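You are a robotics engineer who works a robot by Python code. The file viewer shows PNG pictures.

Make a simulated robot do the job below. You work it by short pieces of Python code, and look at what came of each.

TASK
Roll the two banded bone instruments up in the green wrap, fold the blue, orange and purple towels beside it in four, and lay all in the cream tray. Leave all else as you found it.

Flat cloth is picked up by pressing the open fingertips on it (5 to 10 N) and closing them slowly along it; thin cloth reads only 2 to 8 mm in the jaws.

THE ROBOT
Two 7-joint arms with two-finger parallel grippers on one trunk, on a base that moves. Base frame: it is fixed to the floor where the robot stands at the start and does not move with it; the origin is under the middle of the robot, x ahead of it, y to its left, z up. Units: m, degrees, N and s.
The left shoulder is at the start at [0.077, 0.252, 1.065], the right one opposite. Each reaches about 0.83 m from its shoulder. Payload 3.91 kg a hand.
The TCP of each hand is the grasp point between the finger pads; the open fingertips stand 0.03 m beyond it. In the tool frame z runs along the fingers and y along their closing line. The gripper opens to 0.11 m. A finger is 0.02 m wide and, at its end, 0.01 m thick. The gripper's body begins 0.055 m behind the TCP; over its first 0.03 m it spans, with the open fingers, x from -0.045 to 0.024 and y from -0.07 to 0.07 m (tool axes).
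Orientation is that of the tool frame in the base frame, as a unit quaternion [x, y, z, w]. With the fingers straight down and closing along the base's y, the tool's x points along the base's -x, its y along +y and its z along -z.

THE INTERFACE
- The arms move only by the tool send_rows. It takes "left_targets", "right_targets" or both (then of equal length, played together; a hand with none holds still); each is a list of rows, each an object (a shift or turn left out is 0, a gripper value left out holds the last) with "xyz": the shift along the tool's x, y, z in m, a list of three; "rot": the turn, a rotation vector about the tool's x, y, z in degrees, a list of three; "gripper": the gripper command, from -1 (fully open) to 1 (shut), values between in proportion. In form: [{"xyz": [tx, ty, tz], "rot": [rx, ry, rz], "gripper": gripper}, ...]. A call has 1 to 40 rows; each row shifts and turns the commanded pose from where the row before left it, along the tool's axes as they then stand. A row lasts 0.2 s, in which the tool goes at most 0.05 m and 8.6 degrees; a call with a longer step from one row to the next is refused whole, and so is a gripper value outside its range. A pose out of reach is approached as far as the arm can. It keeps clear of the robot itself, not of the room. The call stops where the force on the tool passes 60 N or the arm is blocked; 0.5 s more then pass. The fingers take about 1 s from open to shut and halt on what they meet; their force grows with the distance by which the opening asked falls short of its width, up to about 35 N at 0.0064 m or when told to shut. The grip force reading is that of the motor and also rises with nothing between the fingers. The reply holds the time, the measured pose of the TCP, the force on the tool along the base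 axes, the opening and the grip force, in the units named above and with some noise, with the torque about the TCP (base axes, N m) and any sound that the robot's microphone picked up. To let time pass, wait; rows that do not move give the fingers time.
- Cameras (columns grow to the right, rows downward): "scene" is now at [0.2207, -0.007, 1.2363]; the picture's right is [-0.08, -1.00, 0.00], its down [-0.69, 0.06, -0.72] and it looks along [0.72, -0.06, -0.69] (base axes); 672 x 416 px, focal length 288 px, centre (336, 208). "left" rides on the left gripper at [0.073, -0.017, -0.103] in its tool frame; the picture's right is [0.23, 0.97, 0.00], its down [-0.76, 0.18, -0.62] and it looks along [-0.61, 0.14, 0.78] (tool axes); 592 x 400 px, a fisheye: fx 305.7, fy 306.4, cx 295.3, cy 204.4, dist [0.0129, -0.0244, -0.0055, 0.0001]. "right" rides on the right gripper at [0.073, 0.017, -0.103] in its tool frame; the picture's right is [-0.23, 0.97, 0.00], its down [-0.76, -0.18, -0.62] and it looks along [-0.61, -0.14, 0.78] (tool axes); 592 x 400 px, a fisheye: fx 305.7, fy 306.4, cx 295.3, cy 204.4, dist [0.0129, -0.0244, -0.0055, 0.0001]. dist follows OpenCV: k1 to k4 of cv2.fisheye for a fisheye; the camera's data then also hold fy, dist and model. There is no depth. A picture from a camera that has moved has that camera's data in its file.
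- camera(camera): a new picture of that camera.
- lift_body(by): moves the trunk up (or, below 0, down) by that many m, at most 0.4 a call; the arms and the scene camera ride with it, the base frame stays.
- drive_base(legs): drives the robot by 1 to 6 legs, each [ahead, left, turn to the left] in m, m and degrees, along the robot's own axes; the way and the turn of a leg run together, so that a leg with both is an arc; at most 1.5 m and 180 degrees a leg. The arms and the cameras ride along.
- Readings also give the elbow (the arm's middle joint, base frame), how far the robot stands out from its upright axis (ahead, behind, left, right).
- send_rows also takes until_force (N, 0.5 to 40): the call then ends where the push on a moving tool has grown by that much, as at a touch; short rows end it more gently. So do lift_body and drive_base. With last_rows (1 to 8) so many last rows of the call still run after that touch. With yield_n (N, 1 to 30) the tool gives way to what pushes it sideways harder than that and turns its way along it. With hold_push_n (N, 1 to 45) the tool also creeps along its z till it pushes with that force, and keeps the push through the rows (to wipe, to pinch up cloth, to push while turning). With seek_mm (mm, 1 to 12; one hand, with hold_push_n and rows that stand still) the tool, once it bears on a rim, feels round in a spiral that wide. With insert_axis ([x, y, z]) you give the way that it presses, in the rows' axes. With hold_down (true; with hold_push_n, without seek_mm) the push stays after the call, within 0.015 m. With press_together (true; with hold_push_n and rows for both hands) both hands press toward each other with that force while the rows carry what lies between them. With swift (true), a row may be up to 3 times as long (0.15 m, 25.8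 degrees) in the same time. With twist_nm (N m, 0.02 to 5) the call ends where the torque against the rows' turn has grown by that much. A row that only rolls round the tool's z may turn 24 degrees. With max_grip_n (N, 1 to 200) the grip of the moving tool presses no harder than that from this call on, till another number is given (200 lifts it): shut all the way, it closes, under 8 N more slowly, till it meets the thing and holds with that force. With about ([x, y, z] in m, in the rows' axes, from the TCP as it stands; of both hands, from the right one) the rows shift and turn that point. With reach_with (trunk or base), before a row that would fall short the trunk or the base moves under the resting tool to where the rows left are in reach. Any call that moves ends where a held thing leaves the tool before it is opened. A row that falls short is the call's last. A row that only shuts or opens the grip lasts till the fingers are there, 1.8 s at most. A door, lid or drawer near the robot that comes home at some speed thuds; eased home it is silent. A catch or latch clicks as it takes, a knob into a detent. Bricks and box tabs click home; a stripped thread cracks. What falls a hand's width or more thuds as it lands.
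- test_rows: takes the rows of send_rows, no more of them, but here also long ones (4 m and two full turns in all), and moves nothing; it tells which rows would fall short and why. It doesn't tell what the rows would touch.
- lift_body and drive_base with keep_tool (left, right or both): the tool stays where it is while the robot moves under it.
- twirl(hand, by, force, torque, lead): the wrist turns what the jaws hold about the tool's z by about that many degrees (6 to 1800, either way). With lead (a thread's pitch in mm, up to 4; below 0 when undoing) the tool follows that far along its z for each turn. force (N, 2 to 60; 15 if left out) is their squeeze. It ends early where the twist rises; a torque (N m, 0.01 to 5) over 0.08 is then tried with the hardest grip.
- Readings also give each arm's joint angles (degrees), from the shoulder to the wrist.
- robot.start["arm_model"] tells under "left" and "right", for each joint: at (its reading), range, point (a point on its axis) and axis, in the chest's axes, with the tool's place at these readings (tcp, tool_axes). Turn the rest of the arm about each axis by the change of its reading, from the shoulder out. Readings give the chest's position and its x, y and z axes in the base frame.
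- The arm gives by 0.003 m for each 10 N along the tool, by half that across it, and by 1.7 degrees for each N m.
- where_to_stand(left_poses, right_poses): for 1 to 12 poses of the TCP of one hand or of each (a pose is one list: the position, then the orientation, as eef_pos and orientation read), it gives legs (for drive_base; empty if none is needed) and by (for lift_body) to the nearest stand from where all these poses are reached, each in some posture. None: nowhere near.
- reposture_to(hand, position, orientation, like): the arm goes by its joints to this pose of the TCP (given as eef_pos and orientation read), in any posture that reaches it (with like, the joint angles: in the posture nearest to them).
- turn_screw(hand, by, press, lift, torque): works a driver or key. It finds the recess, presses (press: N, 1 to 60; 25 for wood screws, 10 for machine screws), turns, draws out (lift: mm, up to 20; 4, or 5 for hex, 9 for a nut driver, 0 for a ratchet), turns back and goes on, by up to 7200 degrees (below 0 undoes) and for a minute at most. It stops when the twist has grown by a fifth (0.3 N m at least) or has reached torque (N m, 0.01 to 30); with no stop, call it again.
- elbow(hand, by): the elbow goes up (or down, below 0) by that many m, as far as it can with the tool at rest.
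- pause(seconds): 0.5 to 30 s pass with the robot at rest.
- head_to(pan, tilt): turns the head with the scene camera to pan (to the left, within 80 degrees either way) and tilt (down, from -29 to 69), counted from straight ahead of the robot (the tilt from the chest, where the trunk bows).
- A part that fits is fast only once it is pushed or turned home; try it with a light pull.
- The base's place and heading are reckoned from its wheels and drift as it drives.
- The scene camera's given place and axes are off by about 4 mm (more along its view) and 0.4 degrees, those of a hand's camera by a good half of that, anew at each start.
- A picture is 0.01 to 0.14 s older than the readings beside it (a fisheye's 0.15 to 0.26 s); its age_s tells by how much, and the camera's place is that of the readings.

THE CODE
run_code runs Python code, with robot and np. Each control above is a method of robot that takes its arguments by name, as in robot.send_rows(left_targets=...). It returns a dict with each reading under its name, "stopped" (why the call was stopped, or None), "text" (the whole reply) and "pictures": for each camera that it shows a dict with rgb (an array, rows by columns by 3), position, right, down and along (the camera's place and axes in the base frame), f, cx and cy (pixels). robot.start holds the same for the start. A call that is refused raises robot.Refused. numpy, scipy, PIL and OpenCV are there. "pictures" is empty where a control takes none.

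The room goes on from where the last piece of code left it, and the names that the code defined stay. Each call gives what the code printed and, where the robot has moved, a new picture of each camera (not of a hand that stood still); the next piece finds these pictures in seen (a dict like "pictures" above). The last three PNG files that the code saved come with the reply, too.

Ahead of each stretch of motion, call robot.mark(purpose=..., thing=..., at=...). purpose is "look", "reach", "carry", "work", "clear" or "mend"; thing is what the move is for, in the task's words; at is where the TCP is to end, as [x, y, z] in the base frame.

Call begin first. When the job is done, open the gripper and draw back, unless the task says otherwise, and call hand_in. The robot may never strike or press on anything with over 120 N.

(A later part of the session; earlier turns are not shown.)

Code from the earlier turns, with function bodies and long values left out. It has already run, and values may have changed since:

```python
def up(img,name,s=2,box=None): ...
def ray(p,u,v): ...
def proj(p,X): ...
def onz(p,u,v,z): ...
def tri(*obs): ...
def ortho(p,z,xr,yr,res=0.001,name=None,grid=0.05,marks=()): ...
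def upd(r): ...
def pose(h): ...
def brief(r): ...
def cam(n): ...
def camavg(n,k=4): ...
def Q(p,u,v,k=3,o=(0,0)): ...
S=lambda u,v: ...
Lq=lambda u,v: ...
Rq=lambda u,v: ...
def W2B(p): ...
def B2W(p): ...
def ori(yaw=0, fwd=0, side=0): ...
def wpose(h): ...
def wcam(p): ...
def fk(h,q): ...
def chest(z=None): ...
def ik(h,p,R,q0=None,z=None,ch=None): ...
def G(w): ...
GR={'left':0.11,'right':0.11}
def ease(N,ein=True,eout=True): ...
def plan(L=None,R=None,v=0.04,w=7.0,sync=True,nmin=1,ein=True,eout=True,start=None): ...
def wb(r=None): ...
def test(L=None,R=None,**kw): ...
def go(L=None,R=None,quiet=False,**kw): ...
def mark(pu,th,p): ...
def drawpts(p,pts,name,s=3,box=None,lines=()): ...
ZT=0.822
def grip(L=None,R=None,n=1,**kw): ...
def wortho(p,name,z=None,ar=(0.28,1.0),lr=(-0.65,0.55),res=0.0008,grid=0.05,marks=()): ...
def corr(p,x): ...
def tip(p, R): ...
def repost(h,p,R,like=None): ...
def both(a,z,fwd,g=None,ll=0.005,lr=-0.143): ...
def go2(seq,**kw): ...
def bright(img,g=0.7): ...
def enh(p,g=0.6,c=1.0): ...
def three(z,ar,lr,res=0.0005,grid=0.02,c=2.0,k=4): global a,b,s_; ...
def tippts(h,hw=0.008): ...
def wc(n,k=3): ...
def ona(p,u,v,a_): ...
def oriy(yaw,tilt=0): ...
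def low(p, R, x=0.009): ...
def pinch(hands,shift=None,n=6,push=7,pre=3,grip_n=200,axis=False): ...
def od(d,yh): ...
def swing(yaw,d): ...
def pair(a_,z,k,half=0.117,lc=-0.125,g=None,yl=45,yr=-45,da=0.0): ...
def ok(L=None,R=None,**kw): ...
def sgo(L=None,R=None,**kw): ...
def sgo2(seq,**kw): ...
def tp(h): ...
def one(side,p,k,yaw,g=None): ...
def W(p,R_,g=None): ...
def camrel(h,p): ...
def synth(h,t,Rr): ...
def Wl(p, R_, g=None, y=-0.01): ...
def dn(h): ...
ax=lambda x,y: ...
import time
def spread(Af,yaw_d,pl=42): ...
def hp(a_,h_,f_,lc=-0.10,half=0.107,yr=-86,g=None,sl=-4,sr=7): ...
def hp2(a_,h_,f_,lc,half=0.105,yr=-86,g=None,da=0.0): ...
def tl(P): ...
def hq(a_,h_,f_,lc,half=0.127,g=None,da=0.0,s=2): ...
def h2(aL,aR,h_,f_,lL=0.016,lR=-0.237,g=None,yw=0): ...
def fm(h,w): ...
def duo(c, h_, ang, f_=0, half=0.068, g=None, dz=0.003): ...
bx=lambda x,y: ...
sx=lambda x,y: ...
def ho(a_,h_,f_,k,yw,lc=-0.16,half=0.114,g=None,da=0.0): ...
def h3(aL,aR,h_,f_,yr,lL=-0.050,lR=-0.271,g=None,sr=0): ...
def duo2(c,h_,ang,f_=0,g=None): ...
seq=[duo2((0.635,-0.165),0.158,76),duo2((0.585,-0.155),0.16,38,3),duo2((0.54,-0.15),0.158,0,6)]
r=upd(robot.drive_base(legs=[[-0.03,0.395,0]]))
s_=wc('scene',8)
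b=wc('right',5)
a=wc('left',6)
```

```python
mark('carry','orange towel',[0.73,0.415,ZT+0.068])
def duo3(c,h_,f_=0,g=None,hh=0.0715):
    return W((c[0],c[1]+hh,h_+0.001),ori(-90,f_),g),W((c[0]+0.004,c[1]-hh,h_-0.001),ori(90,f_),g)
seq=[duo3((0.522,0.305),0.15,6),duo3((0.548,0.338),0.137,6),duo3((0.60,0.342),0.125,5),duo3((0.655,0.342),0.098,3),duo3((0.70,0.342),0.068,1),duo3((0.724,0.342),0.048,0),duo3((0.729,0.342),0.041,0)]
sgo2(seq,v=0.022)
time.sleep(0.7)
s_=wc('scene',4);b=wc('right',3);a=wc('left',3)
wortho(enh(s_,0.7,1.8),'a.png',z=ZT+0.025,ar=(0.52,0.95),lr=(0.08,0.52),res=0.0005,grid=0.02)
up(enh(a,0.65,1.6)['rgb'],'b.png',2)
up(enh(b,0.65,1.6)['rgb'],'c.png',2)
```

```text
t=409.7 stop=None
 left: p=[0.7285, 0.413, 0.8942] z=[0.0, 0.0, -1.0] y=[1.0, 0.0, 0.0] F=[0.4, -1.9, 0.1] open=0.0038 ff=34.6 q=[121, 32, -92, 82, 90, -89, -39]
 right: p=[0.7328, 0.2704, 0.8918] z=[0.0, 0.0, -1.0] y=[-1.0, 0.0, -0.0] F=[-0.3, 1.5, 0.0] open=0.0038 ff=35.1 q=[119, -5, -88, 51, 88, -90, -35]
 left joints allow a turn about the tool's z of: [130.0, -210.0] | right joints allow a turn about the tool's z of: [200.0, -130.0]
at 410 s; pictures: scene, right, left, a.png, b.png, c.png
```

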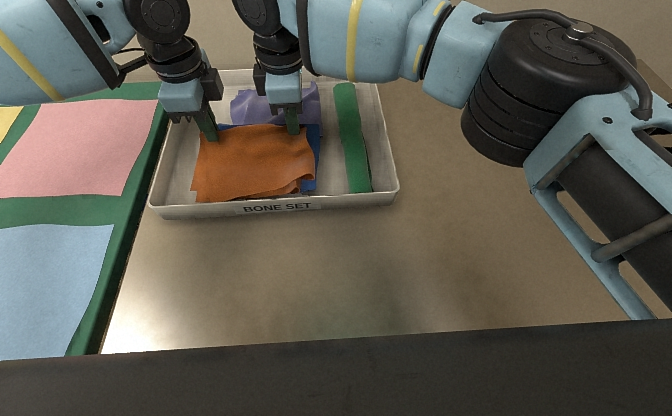

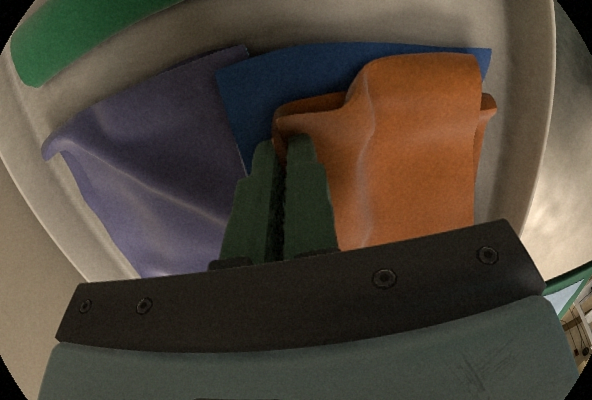

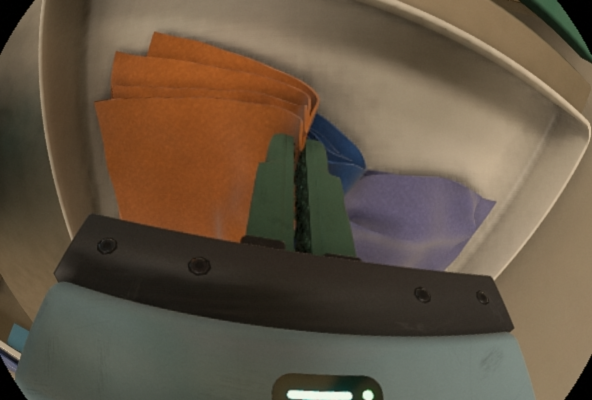

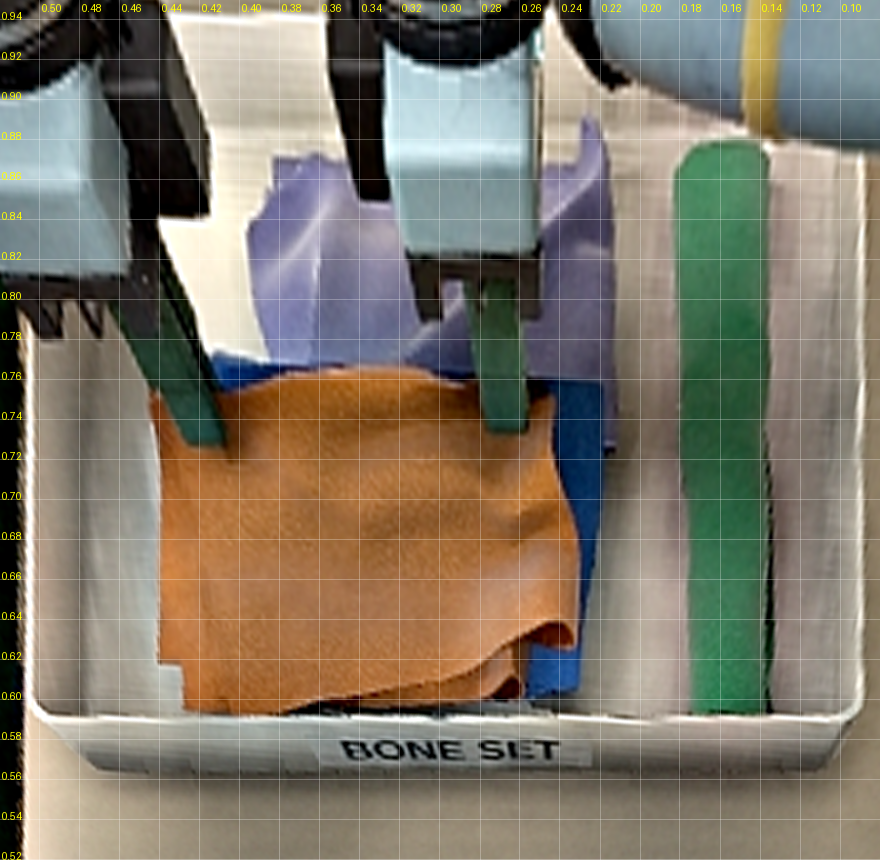

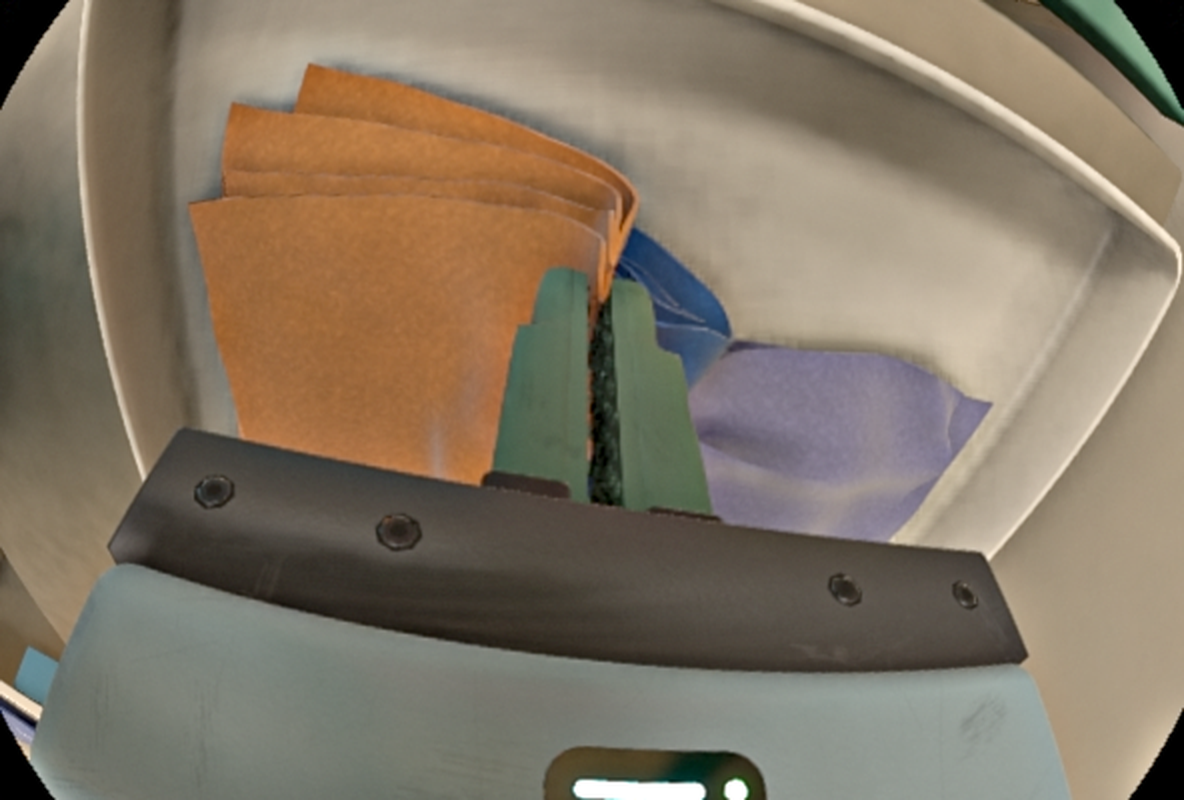

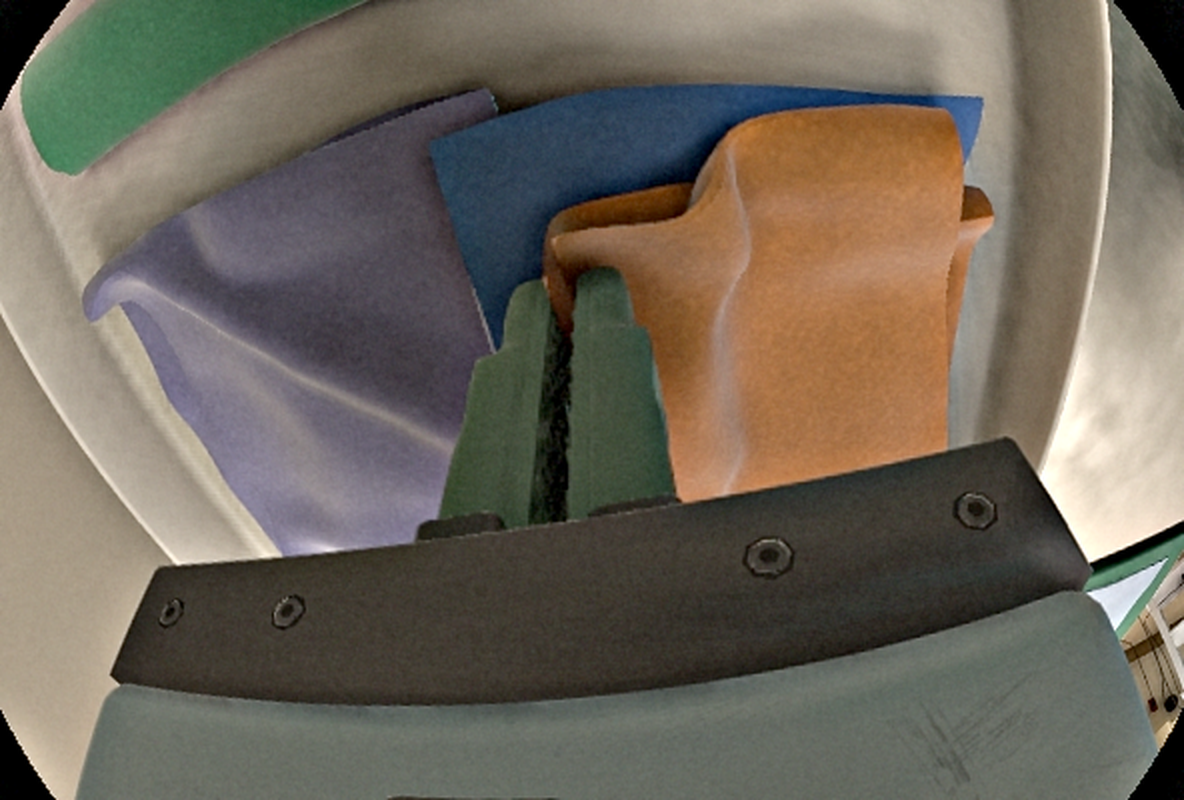

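```python
for q,z in(((308,63),0.006),((232,102),0.009),((223,172),0.016),((189,204),0.02)):
    print(onz(a,q[0]/2,q[1]/2,ZT+z).round(3))
s_=wc('scene',8)
up(enh(s_,0.65,1.8)['rgb'],'a.png',8,(180,105,340,215))
wortho(enh(a,0.7,1.8),'b.png',z=ZT+0.012,ar=(0.56,0.80),lr=(0.28,0.50),res=0.0003,grid=0.02)
wortho(enh(b,0.7,1.8),'c.png',z=ZT+0.04,ar=(0.56,0.80),lr=(0.18,0.40),res=0.0003,grid=0.02)
print('top half end',tri((s_,314,179),(b,476,56)),'bottom half end',tri((s_,299,193),(b,492,95)))
```

```text
[0.637 0.457 0.828]
[0.613 0.445 0.831]
[0.615 0.425 0.838]
[0.604 0.415 0.842]
top half end (array([0.6259, 0.2353, 0.8487]), [0.0029, 0.0029]) bottom half end (array([0.6071, 0.2628, 0.8375]), [0.0034, 0.0034])
at 410 s; pictures: a.png, b.png, c.png
```

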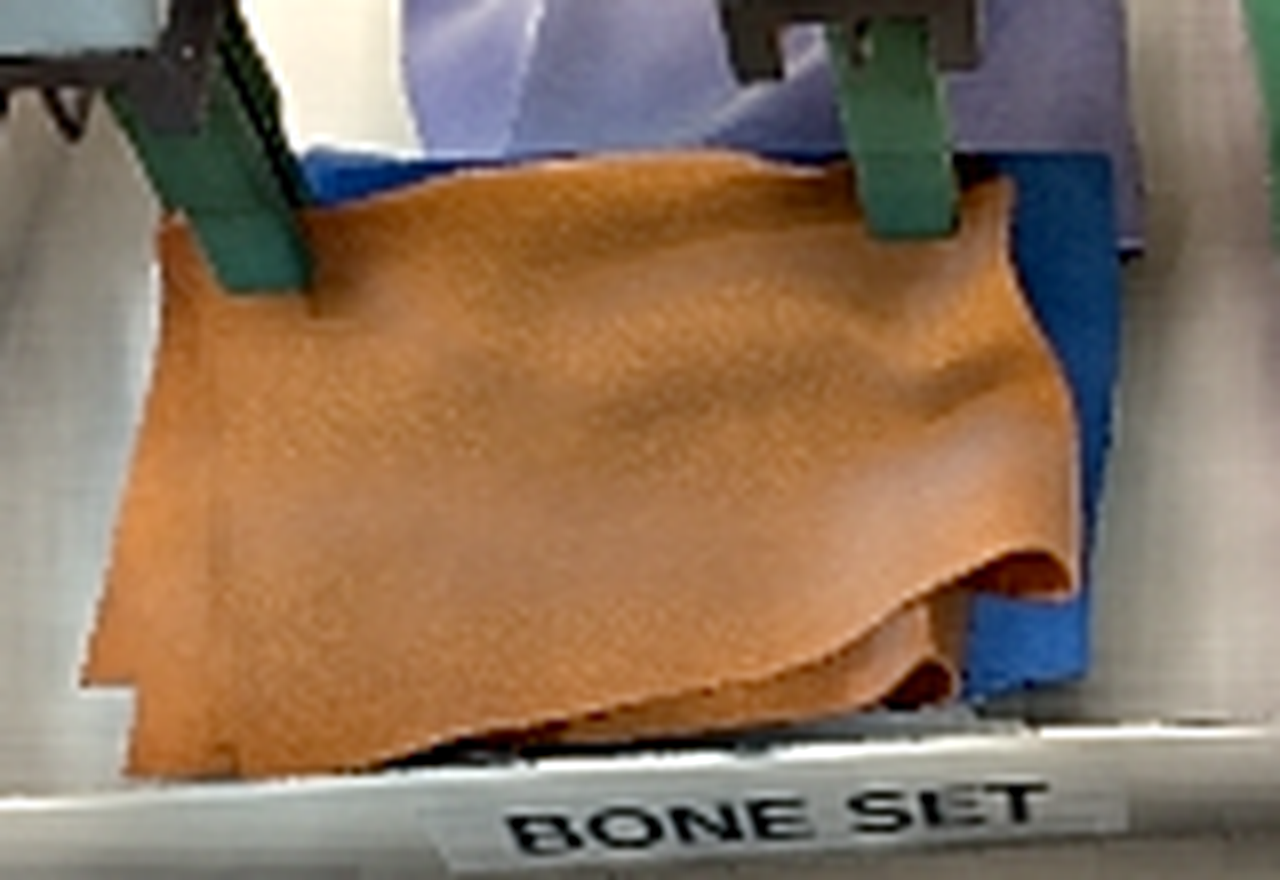

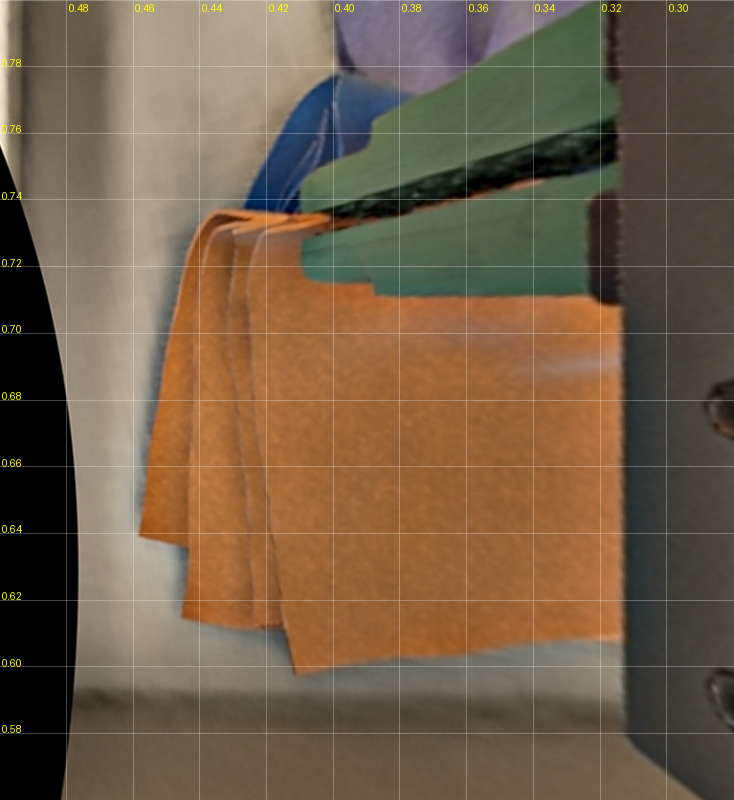

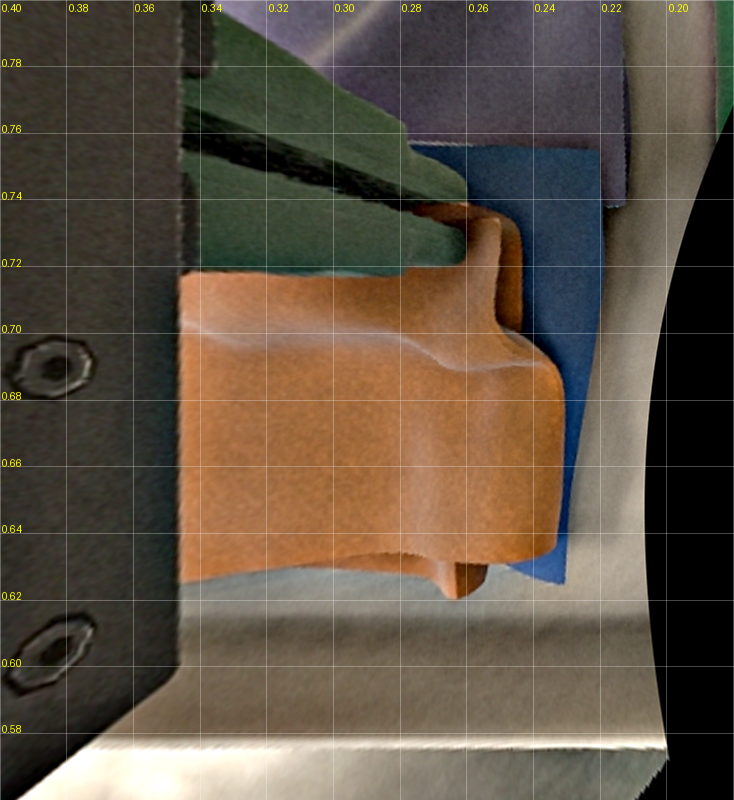

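```python
mark('mend','orange towel',[0.645,0.245,ZT+0.105])
Rp=tp('right')-[0,0,ZT]
Rw=[W(Rp+[0.004,0.002,0.0],ori(90,0),0.012),W(Rp+[0.016,0.002,0.002],ori(90,2),0.036),W(Rp+[0.026,0,0.022],ori(90,5),0.042),W(Rp+[-0.02,-0.02,0.05],ori(55,3),0.04),W((0.648,0.243,0.078),ori(0,0),0.04)]
sgo(R=Rw,v=0.02)
time.sleep(0.7)
s_=wc('scene',6);b=wc('right',5);a=wc('left',3)
up(enh(s_,0.65,1.8)['rgb'],'a.png',7,(180,95,350,215))
up(enh(a,0.65,1.6)['rgb'],'b.png',1.6)
up(enh(b,0.65,1.6)['rgb'],'c.png',2.2)
```

```text
t=413.8 stop=None
 left: p=[0.7288, 0.4129, 0.8944] z=[0.0, 0.0, -1.0] y=[1.0, 0.0, 0.0] F=[0.4, -0.2, -0.2] open=0.0038 ff=35.3 q=[120, 32, -92, 82, 90, -88, -39]
 right: p=[0.6475, 0.2433, 0.9311] z=[-0.0, 0.0, -1.0] y=[-0.0, 1.0, 0.0] F=[-0.1, 0.1, -0.4] open=0.0394 ff=0.0 q=[121, 9, -87, 84, 91, -94, 74]
 right joints allow a turn about the tool's z of: [100.0, -240.0]
at 414 s; pictures: scene, right, a.png, b.png, c.png
```

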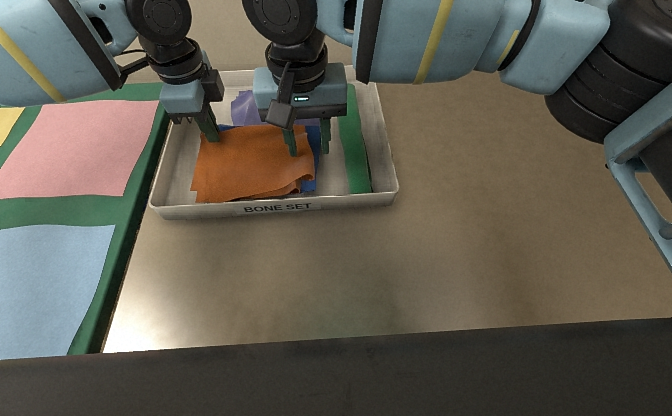

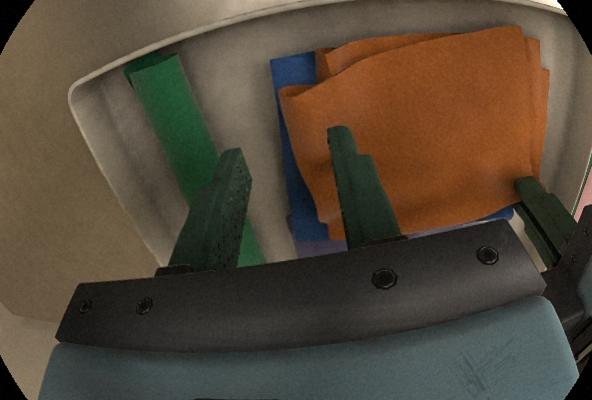

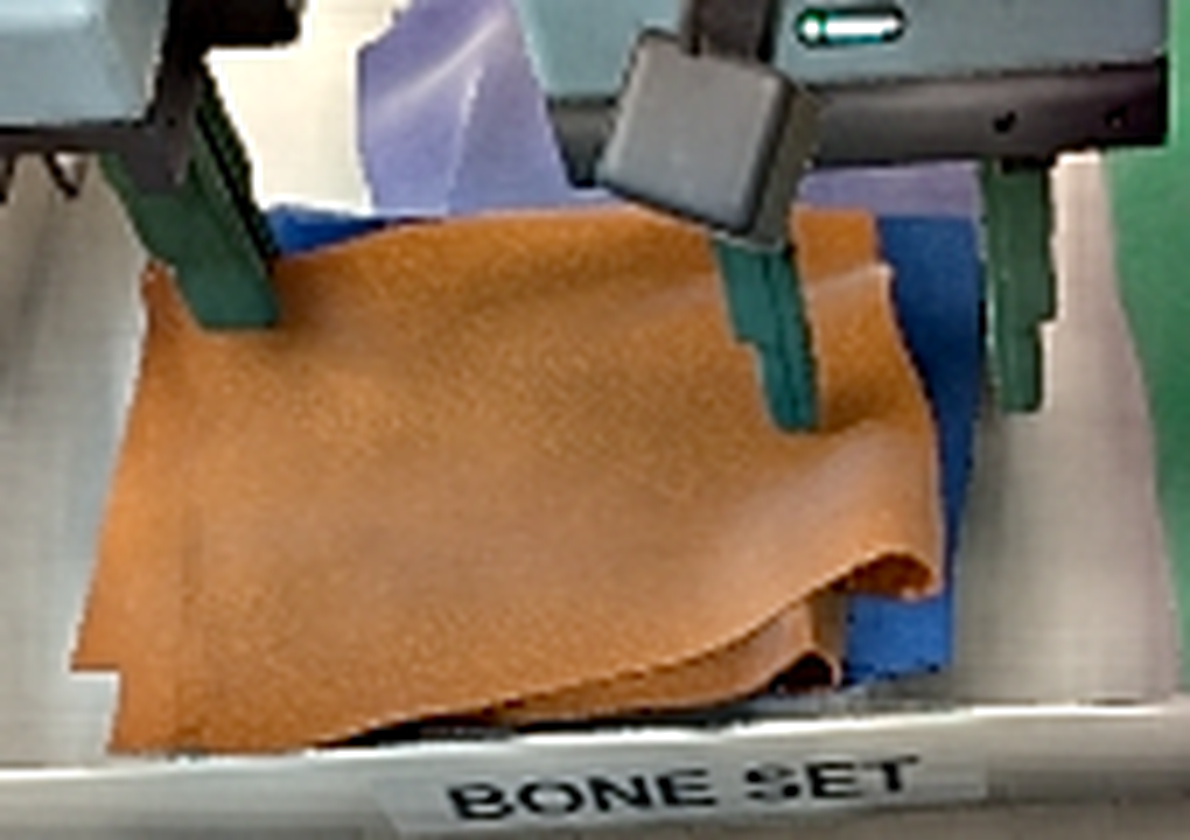

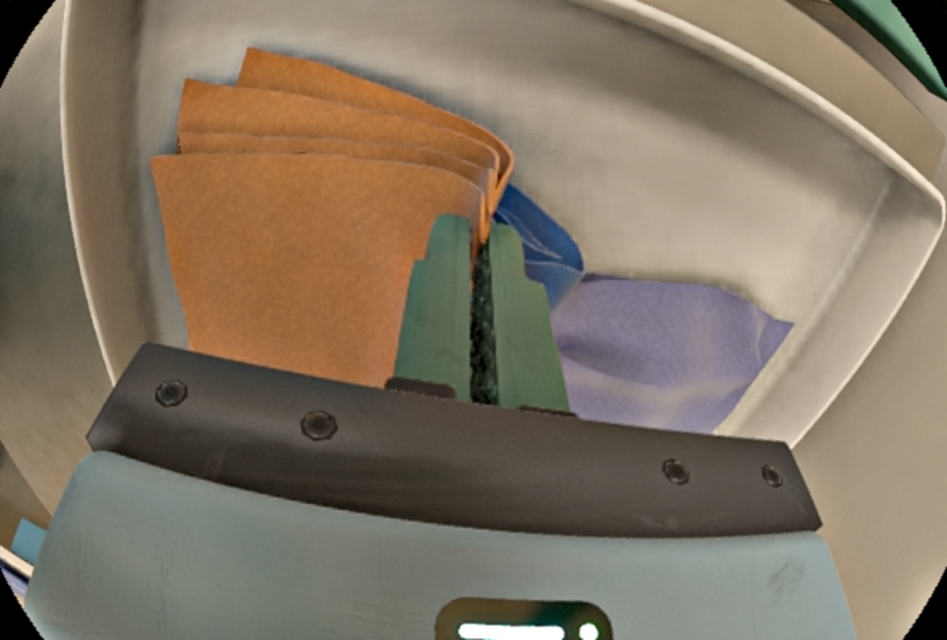

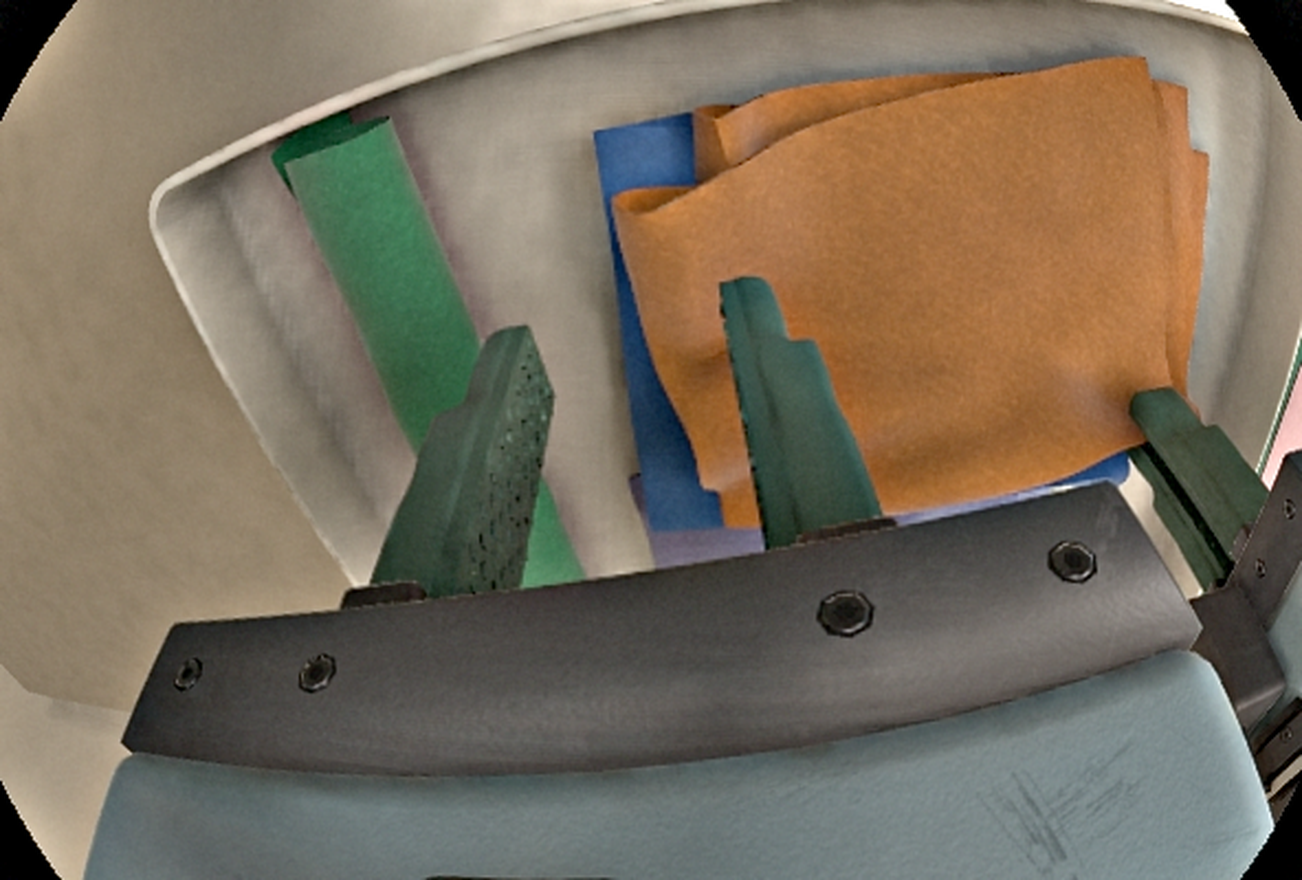

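```python
s_=wc('scene',4); a=wc('left',4); b=wc('right',4)
print(wpose('left'),tp('left'),tp('right'),GR)
wortho(enh(s_,0.7,2),'a.png',z=ZT+0.035,ar=(0.55,0.93),lr=(0.07,0.51),res=0.0005,grid=0.05)
up(enh(a,0.7,2)['rgb'] if isinstance(enh(a,0.7,2),dict) else enh(a,0.7,2),'b.png',2)
up(enh(b,0.7,2)['rgb'] if isinstance(enh(b,0.7,2),dict) else enh(b,0.7,2),'c.png',2)
```

```text
(array([0.72875367, 0.41293731, 0.8944    ]), Rotation.from_matrix(array([[-0.00306154,  0.99999076,  0.00301823],
                            [ 0.99999189,  0.00305361,  0.00262719],
                            [ 0.00261795,  0.00302625, -0.99999199]]))) [0.72884422 0.41301613 0.86440024] [0.64741989 0.2432963  0.90110024] {'left': np.float64(0.0), 'right': np.float64(0.04)}
at 414 s; pictures: a.png, b.png, c.png
```

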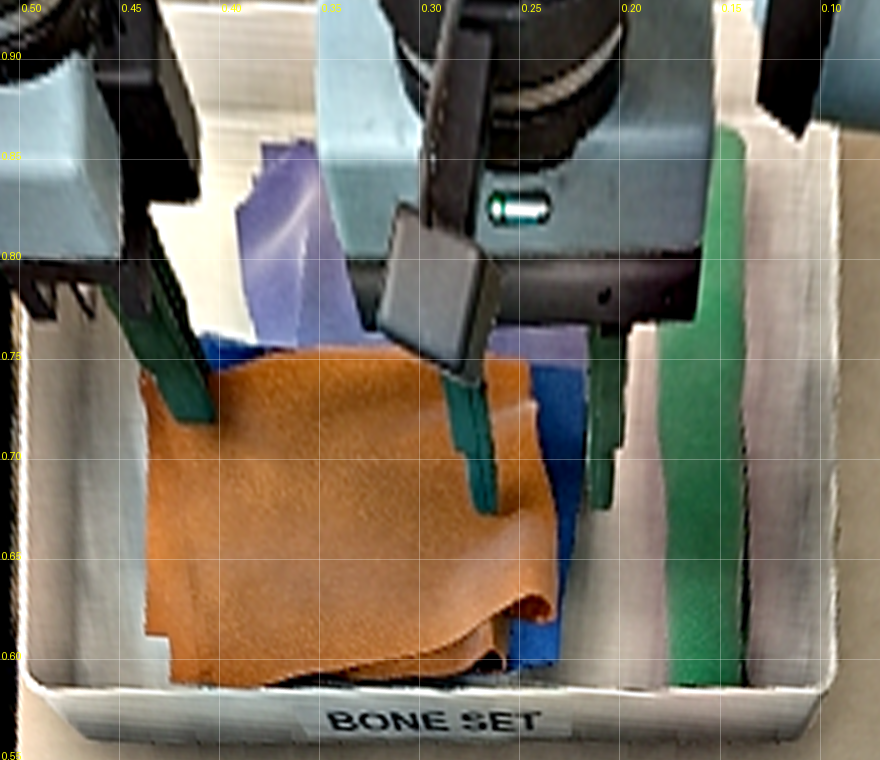

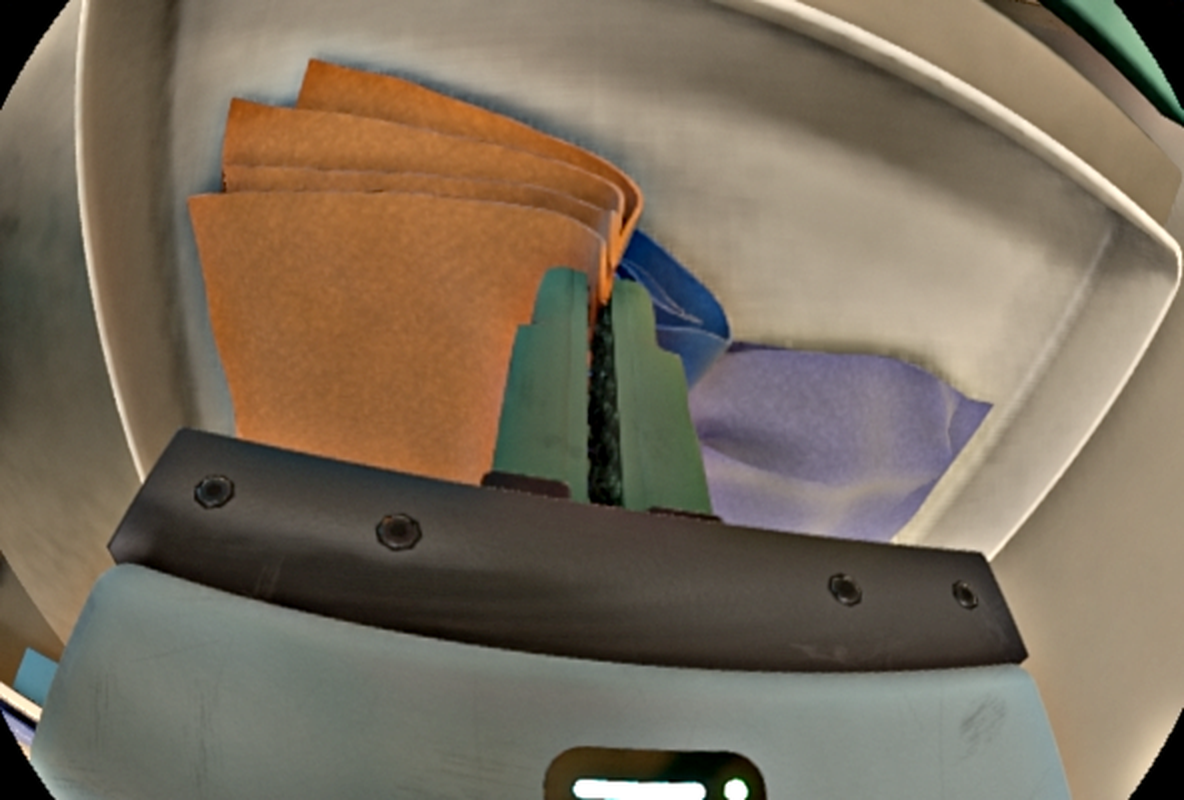

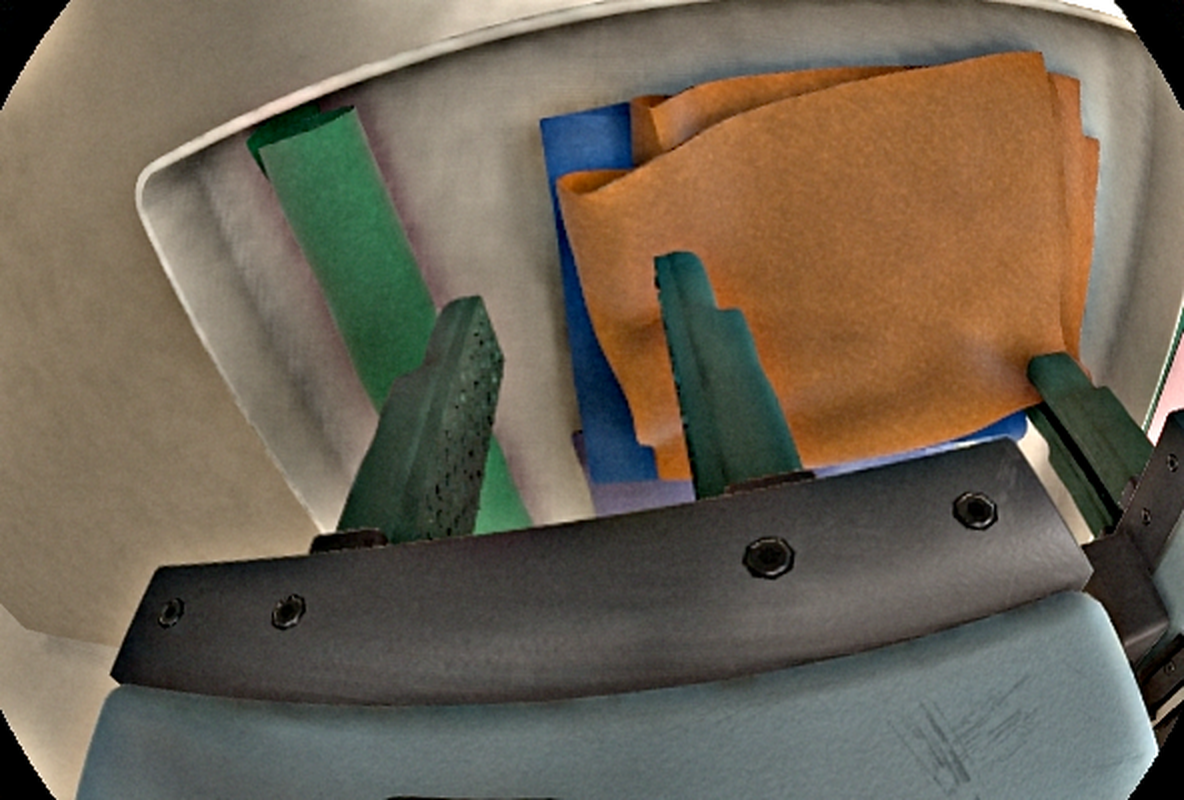

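```python
# tube end triangulation, right cam + scene
print(s_.keys())
up(enh(s_,0.7,2)['rgb'] if isinstance(enh(s_,0.7,2),dict) else enh(s_,0.7,2),'a.png',5,(220,130,440,300))
```

```text
dict_keys(['position', 'right', 'down', 'along', 'f', 'cx', 'cy', 'age_s', 'rgb'])
at 414 s; pictures: a.png
```

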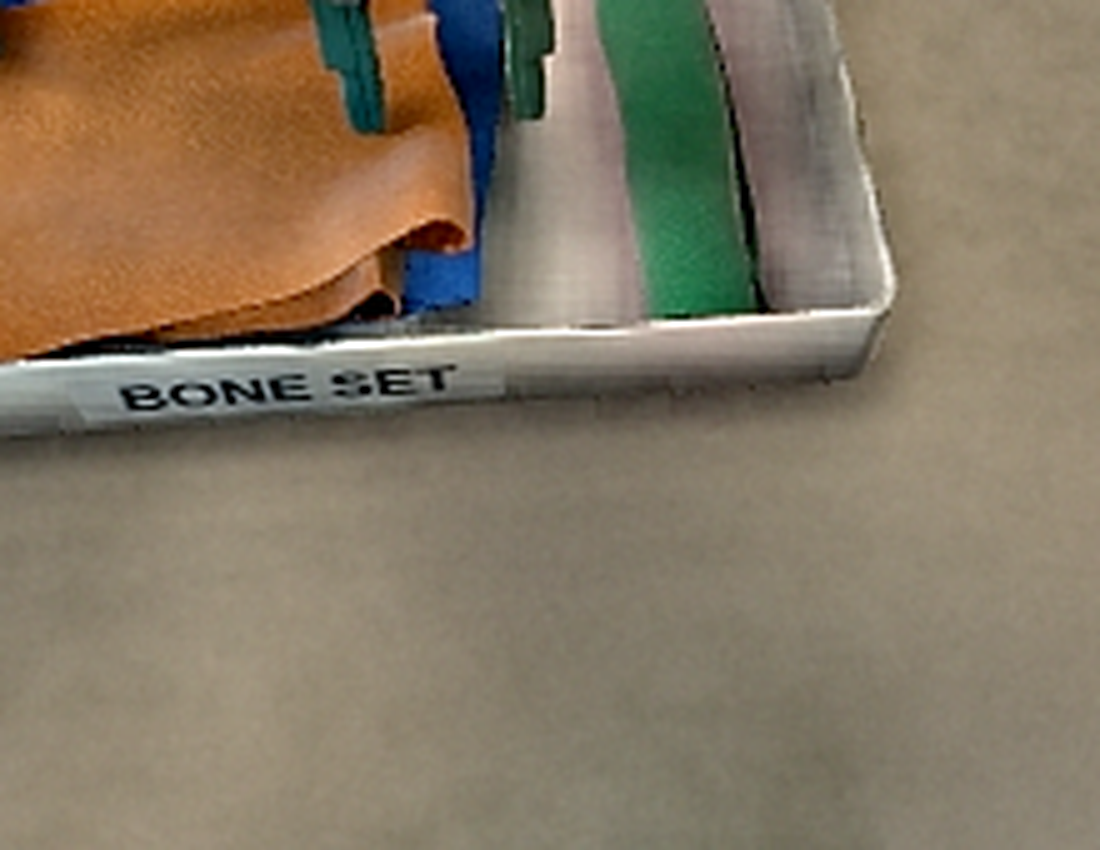

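```python
mark('mend','orange towel',[0.643,0.241,ZT+0.061])
r=sgo(R=[W((0.643,0.241,0.031),ori(0,0),0.04)],v=0.06)
b=wc('right',3); s_=wc('scene',3)
E=lambda p: (lambda q: q['rgb'] if isinstance(q,dict) else q)(enh(p,0.7,2))
up(E(b),'b.png',2); up(E(s_),'a.png',5,(180,90,400,230))
```

```text
t=415.0 stop=None
 left: p=[0.7287, 0.4128, 0.894] z=[0.0, 0.0, -1.0] y=[1.0, 0.0, 0.0] F=[0.3, -0.2, -0.2] open=0.0038 ff=34.8 q=[120, 32, -92, 82, 90, -88, -39]
 right: p=[0.6443, 0.2402, 0.8817] z=[0.01, -0.0, -1.0] y=[-0.0, 1.0, -0.0] F=[0.0, -0.2, -0.1] open=0.0394 ff=0.1 q=[117, 10, -89, 85, 86, -90, 74]
 right joints allow a turn about the tool's z of: [100.0, -240.0]
at 415 s; pictures: scene, right, b.png, a.png
```

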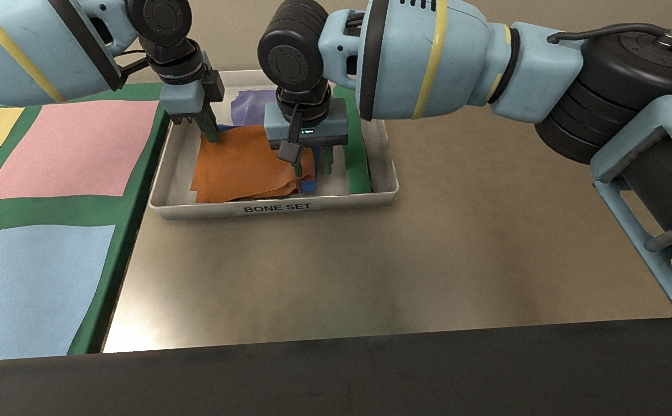

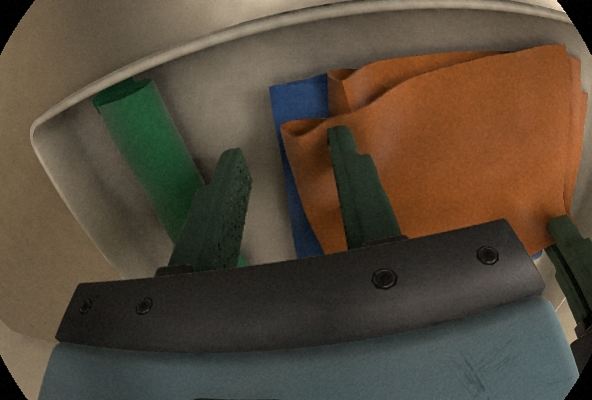

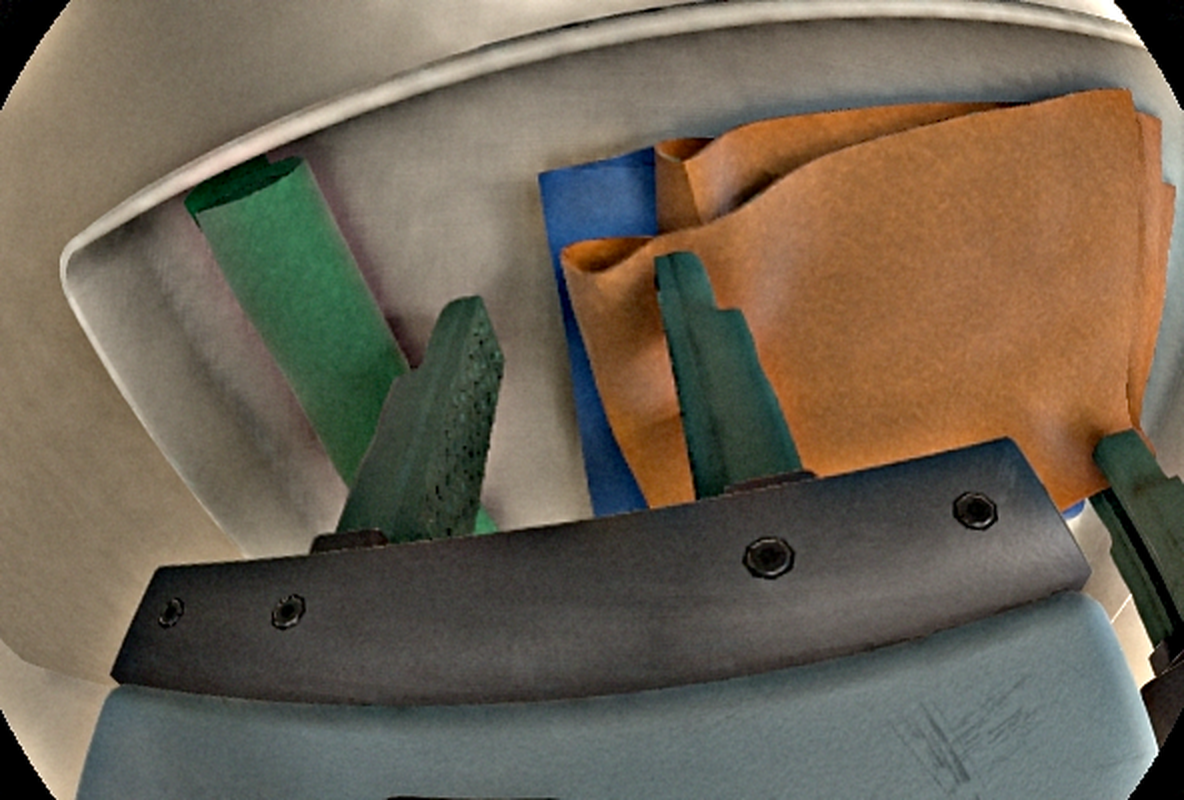

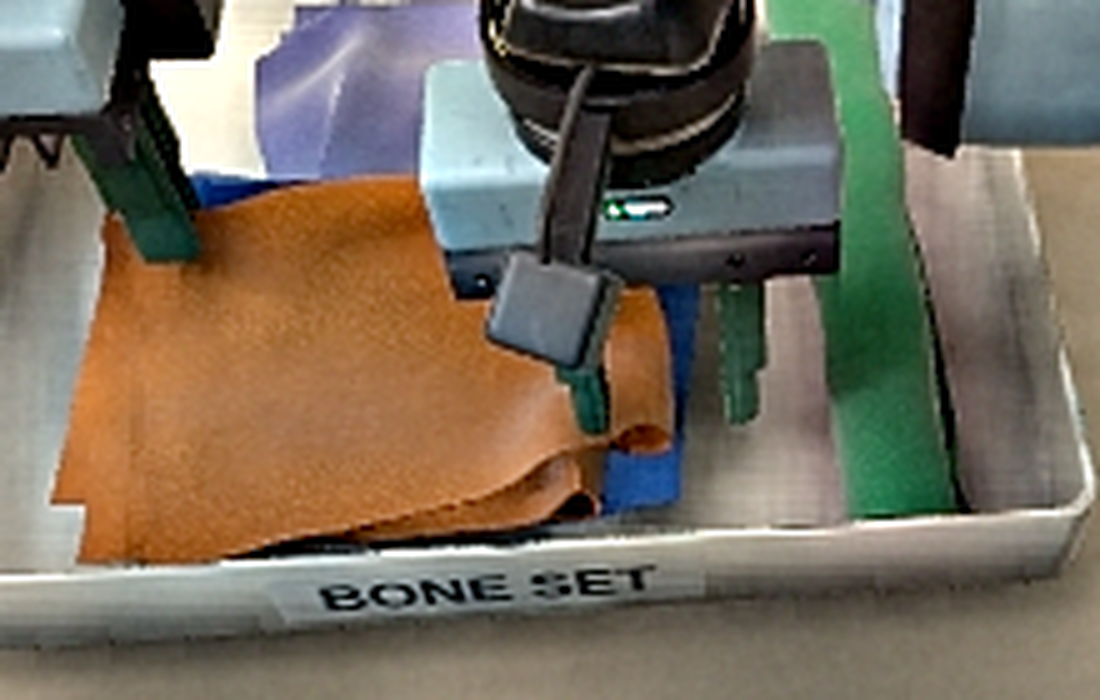

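```python
def T(su,sv,bu,bv):
    X,e=tri((s_,180+su/5,90+sv/5),(b,bu/2,bv/2)); X[2]-=ZT; return X,e
print('tube edge',T(671,440,562,252))
print('tube top',T(640,424,595,273))
print('tube bottom',T(640,452,600,240))
print('blue corner',T(681,499,540,174))
print('bottom tube edge',T(600,512,656,143))
print('inner tip',T(600,433,668,253), tp('right')-[0,0,ZT])
print('outer tip',T(735,423,472,297))
```

```text
tube edge (array([0.6375, 0.2352, 0.0116]), [0.0032, 0.0032])
tube top (array([0.6415, 0.2444, 0.0183]), [0.0017, 0.0017])
tube bottom (array([0.6376, 0.2461, 0.0066]), [0.0023, 0.0023])
blue corner (array([0.6165, 0.2335, 0.005 ]), [0.0037, 0.0037])
bottom tube edge (array([0.6128, 0.2634, 0.0078]), [0.0046, 0.0046])
inner tip (array([0.6412, 0.2615, 0.0151]), [0.004, 0.004]) [0.64445407 0.24020496 0.02970054]
outer tip (array([0.6427, 0.2099, 0.014 ]), [0.0011, 0.0011])
at 415 s; pictures: none, as the robot has not moved
```

```python
b0=dict(b); b0['position']=np.array(b['position'])+(np.array([0.64741989,0.2432963,0.90110024])-tp('right'))
def T2(u0,v0,u1,v1):
    X,e=tri((b0,u0/2,v0/2),(b,u1/2,v1/2)); X[2]-=ZT; return X,e
print('blue corner',T2(541,120,540,174))
print('bottom tube edge',T2(631,99,656,143))
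print('tube edge',T2(557,181,562,252))
print('green corner',T2(355,107,303,158))
print(wpose('right')[1].as_matrix().round(4))
up(E(b),'b.png',6,(220,60,400,200))
```

```text
blue corner (array([0.6082, 0.2407, 0.0296]), [0.0001, 0.0001])
bottom tube edge (array([0.6108, 0.268 , 0.0136]), [0.0003, 0.0003])
tube edge (array([0.6284, 0.2405, 0.0285]), [0.0001, 0.0001])
green corner (array([0.5878, 0.1864, 0.0268]), [0.0003, 0.0003])
[[-1.0e+00 -2.8e-03  6.0e-03]
 [-2.8e-03  1.0e+00 -4.0e-04]
 [-6.0e-03 -4.0e-04 -1.0e+00]]
at 415 s; pictures: b.png
```

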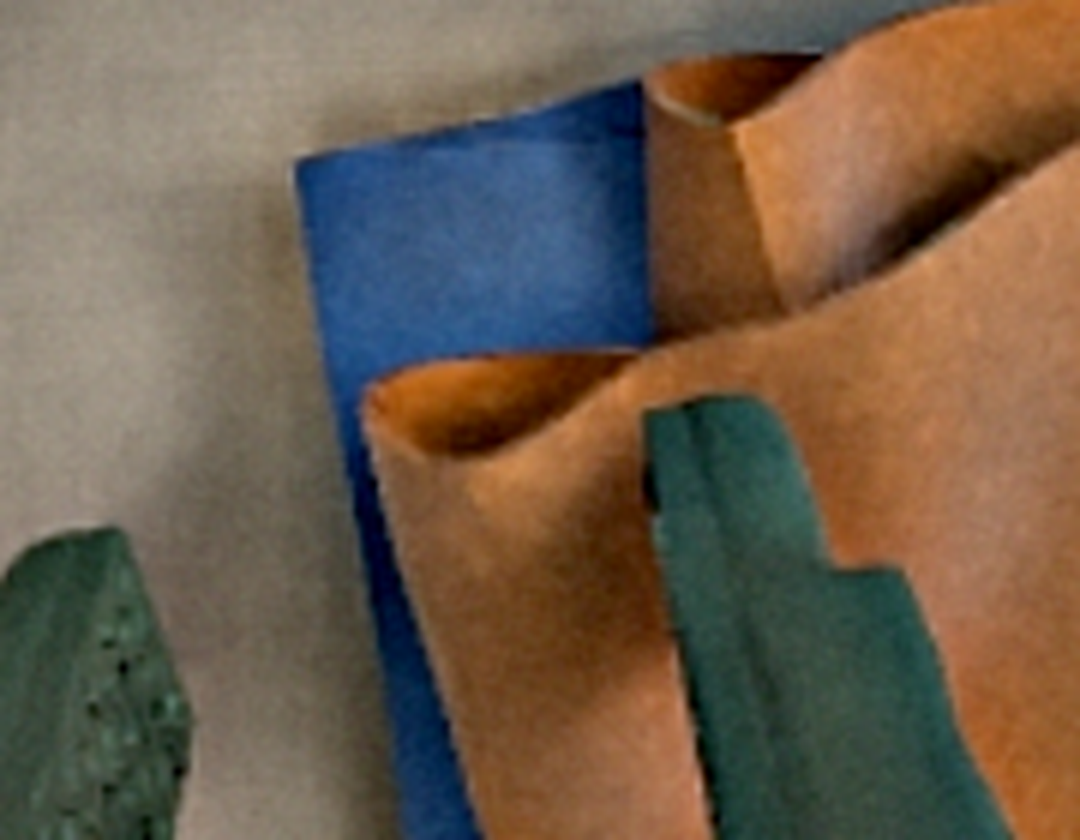

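```python
r=sgo(R=[W((0.643,0.2515,0.0275),ori(0,0),0.017)],v=0.02)
b=wc('right',3); s_=wc('scene',3)
up(E(b),'b.png',6,(220,60,400,200)); up(E(s_),'a.png',8,(260,130,380,220))
```

```text
t=416.1 stop=None
 left: p=[0.7287, 0.4128, 0.894] z=[0.0, 0.0, -1.0] y=[1.0, 0.0, 0.0] F=[0.3, -0.3, -0.2] open=0.0038 ff=35.2 q=[120, 32, -92, 82, 90, -88, -39]
 right: p=[0.6421, 0.2519, 0.8794] z=[-0.01, -0.0, -1.0] y=[0.01, 1.0, -0.0] F=[-0.1, -0.3, -0.2] open=0.0173 ff=0.1 q=[116, 8, -89, 84, 86, -90, 75]
 right joints allow a turn about the tool's z of: [100.0, -240.0]
at 416 s; pictures: scene, right, b.png, a.png
```

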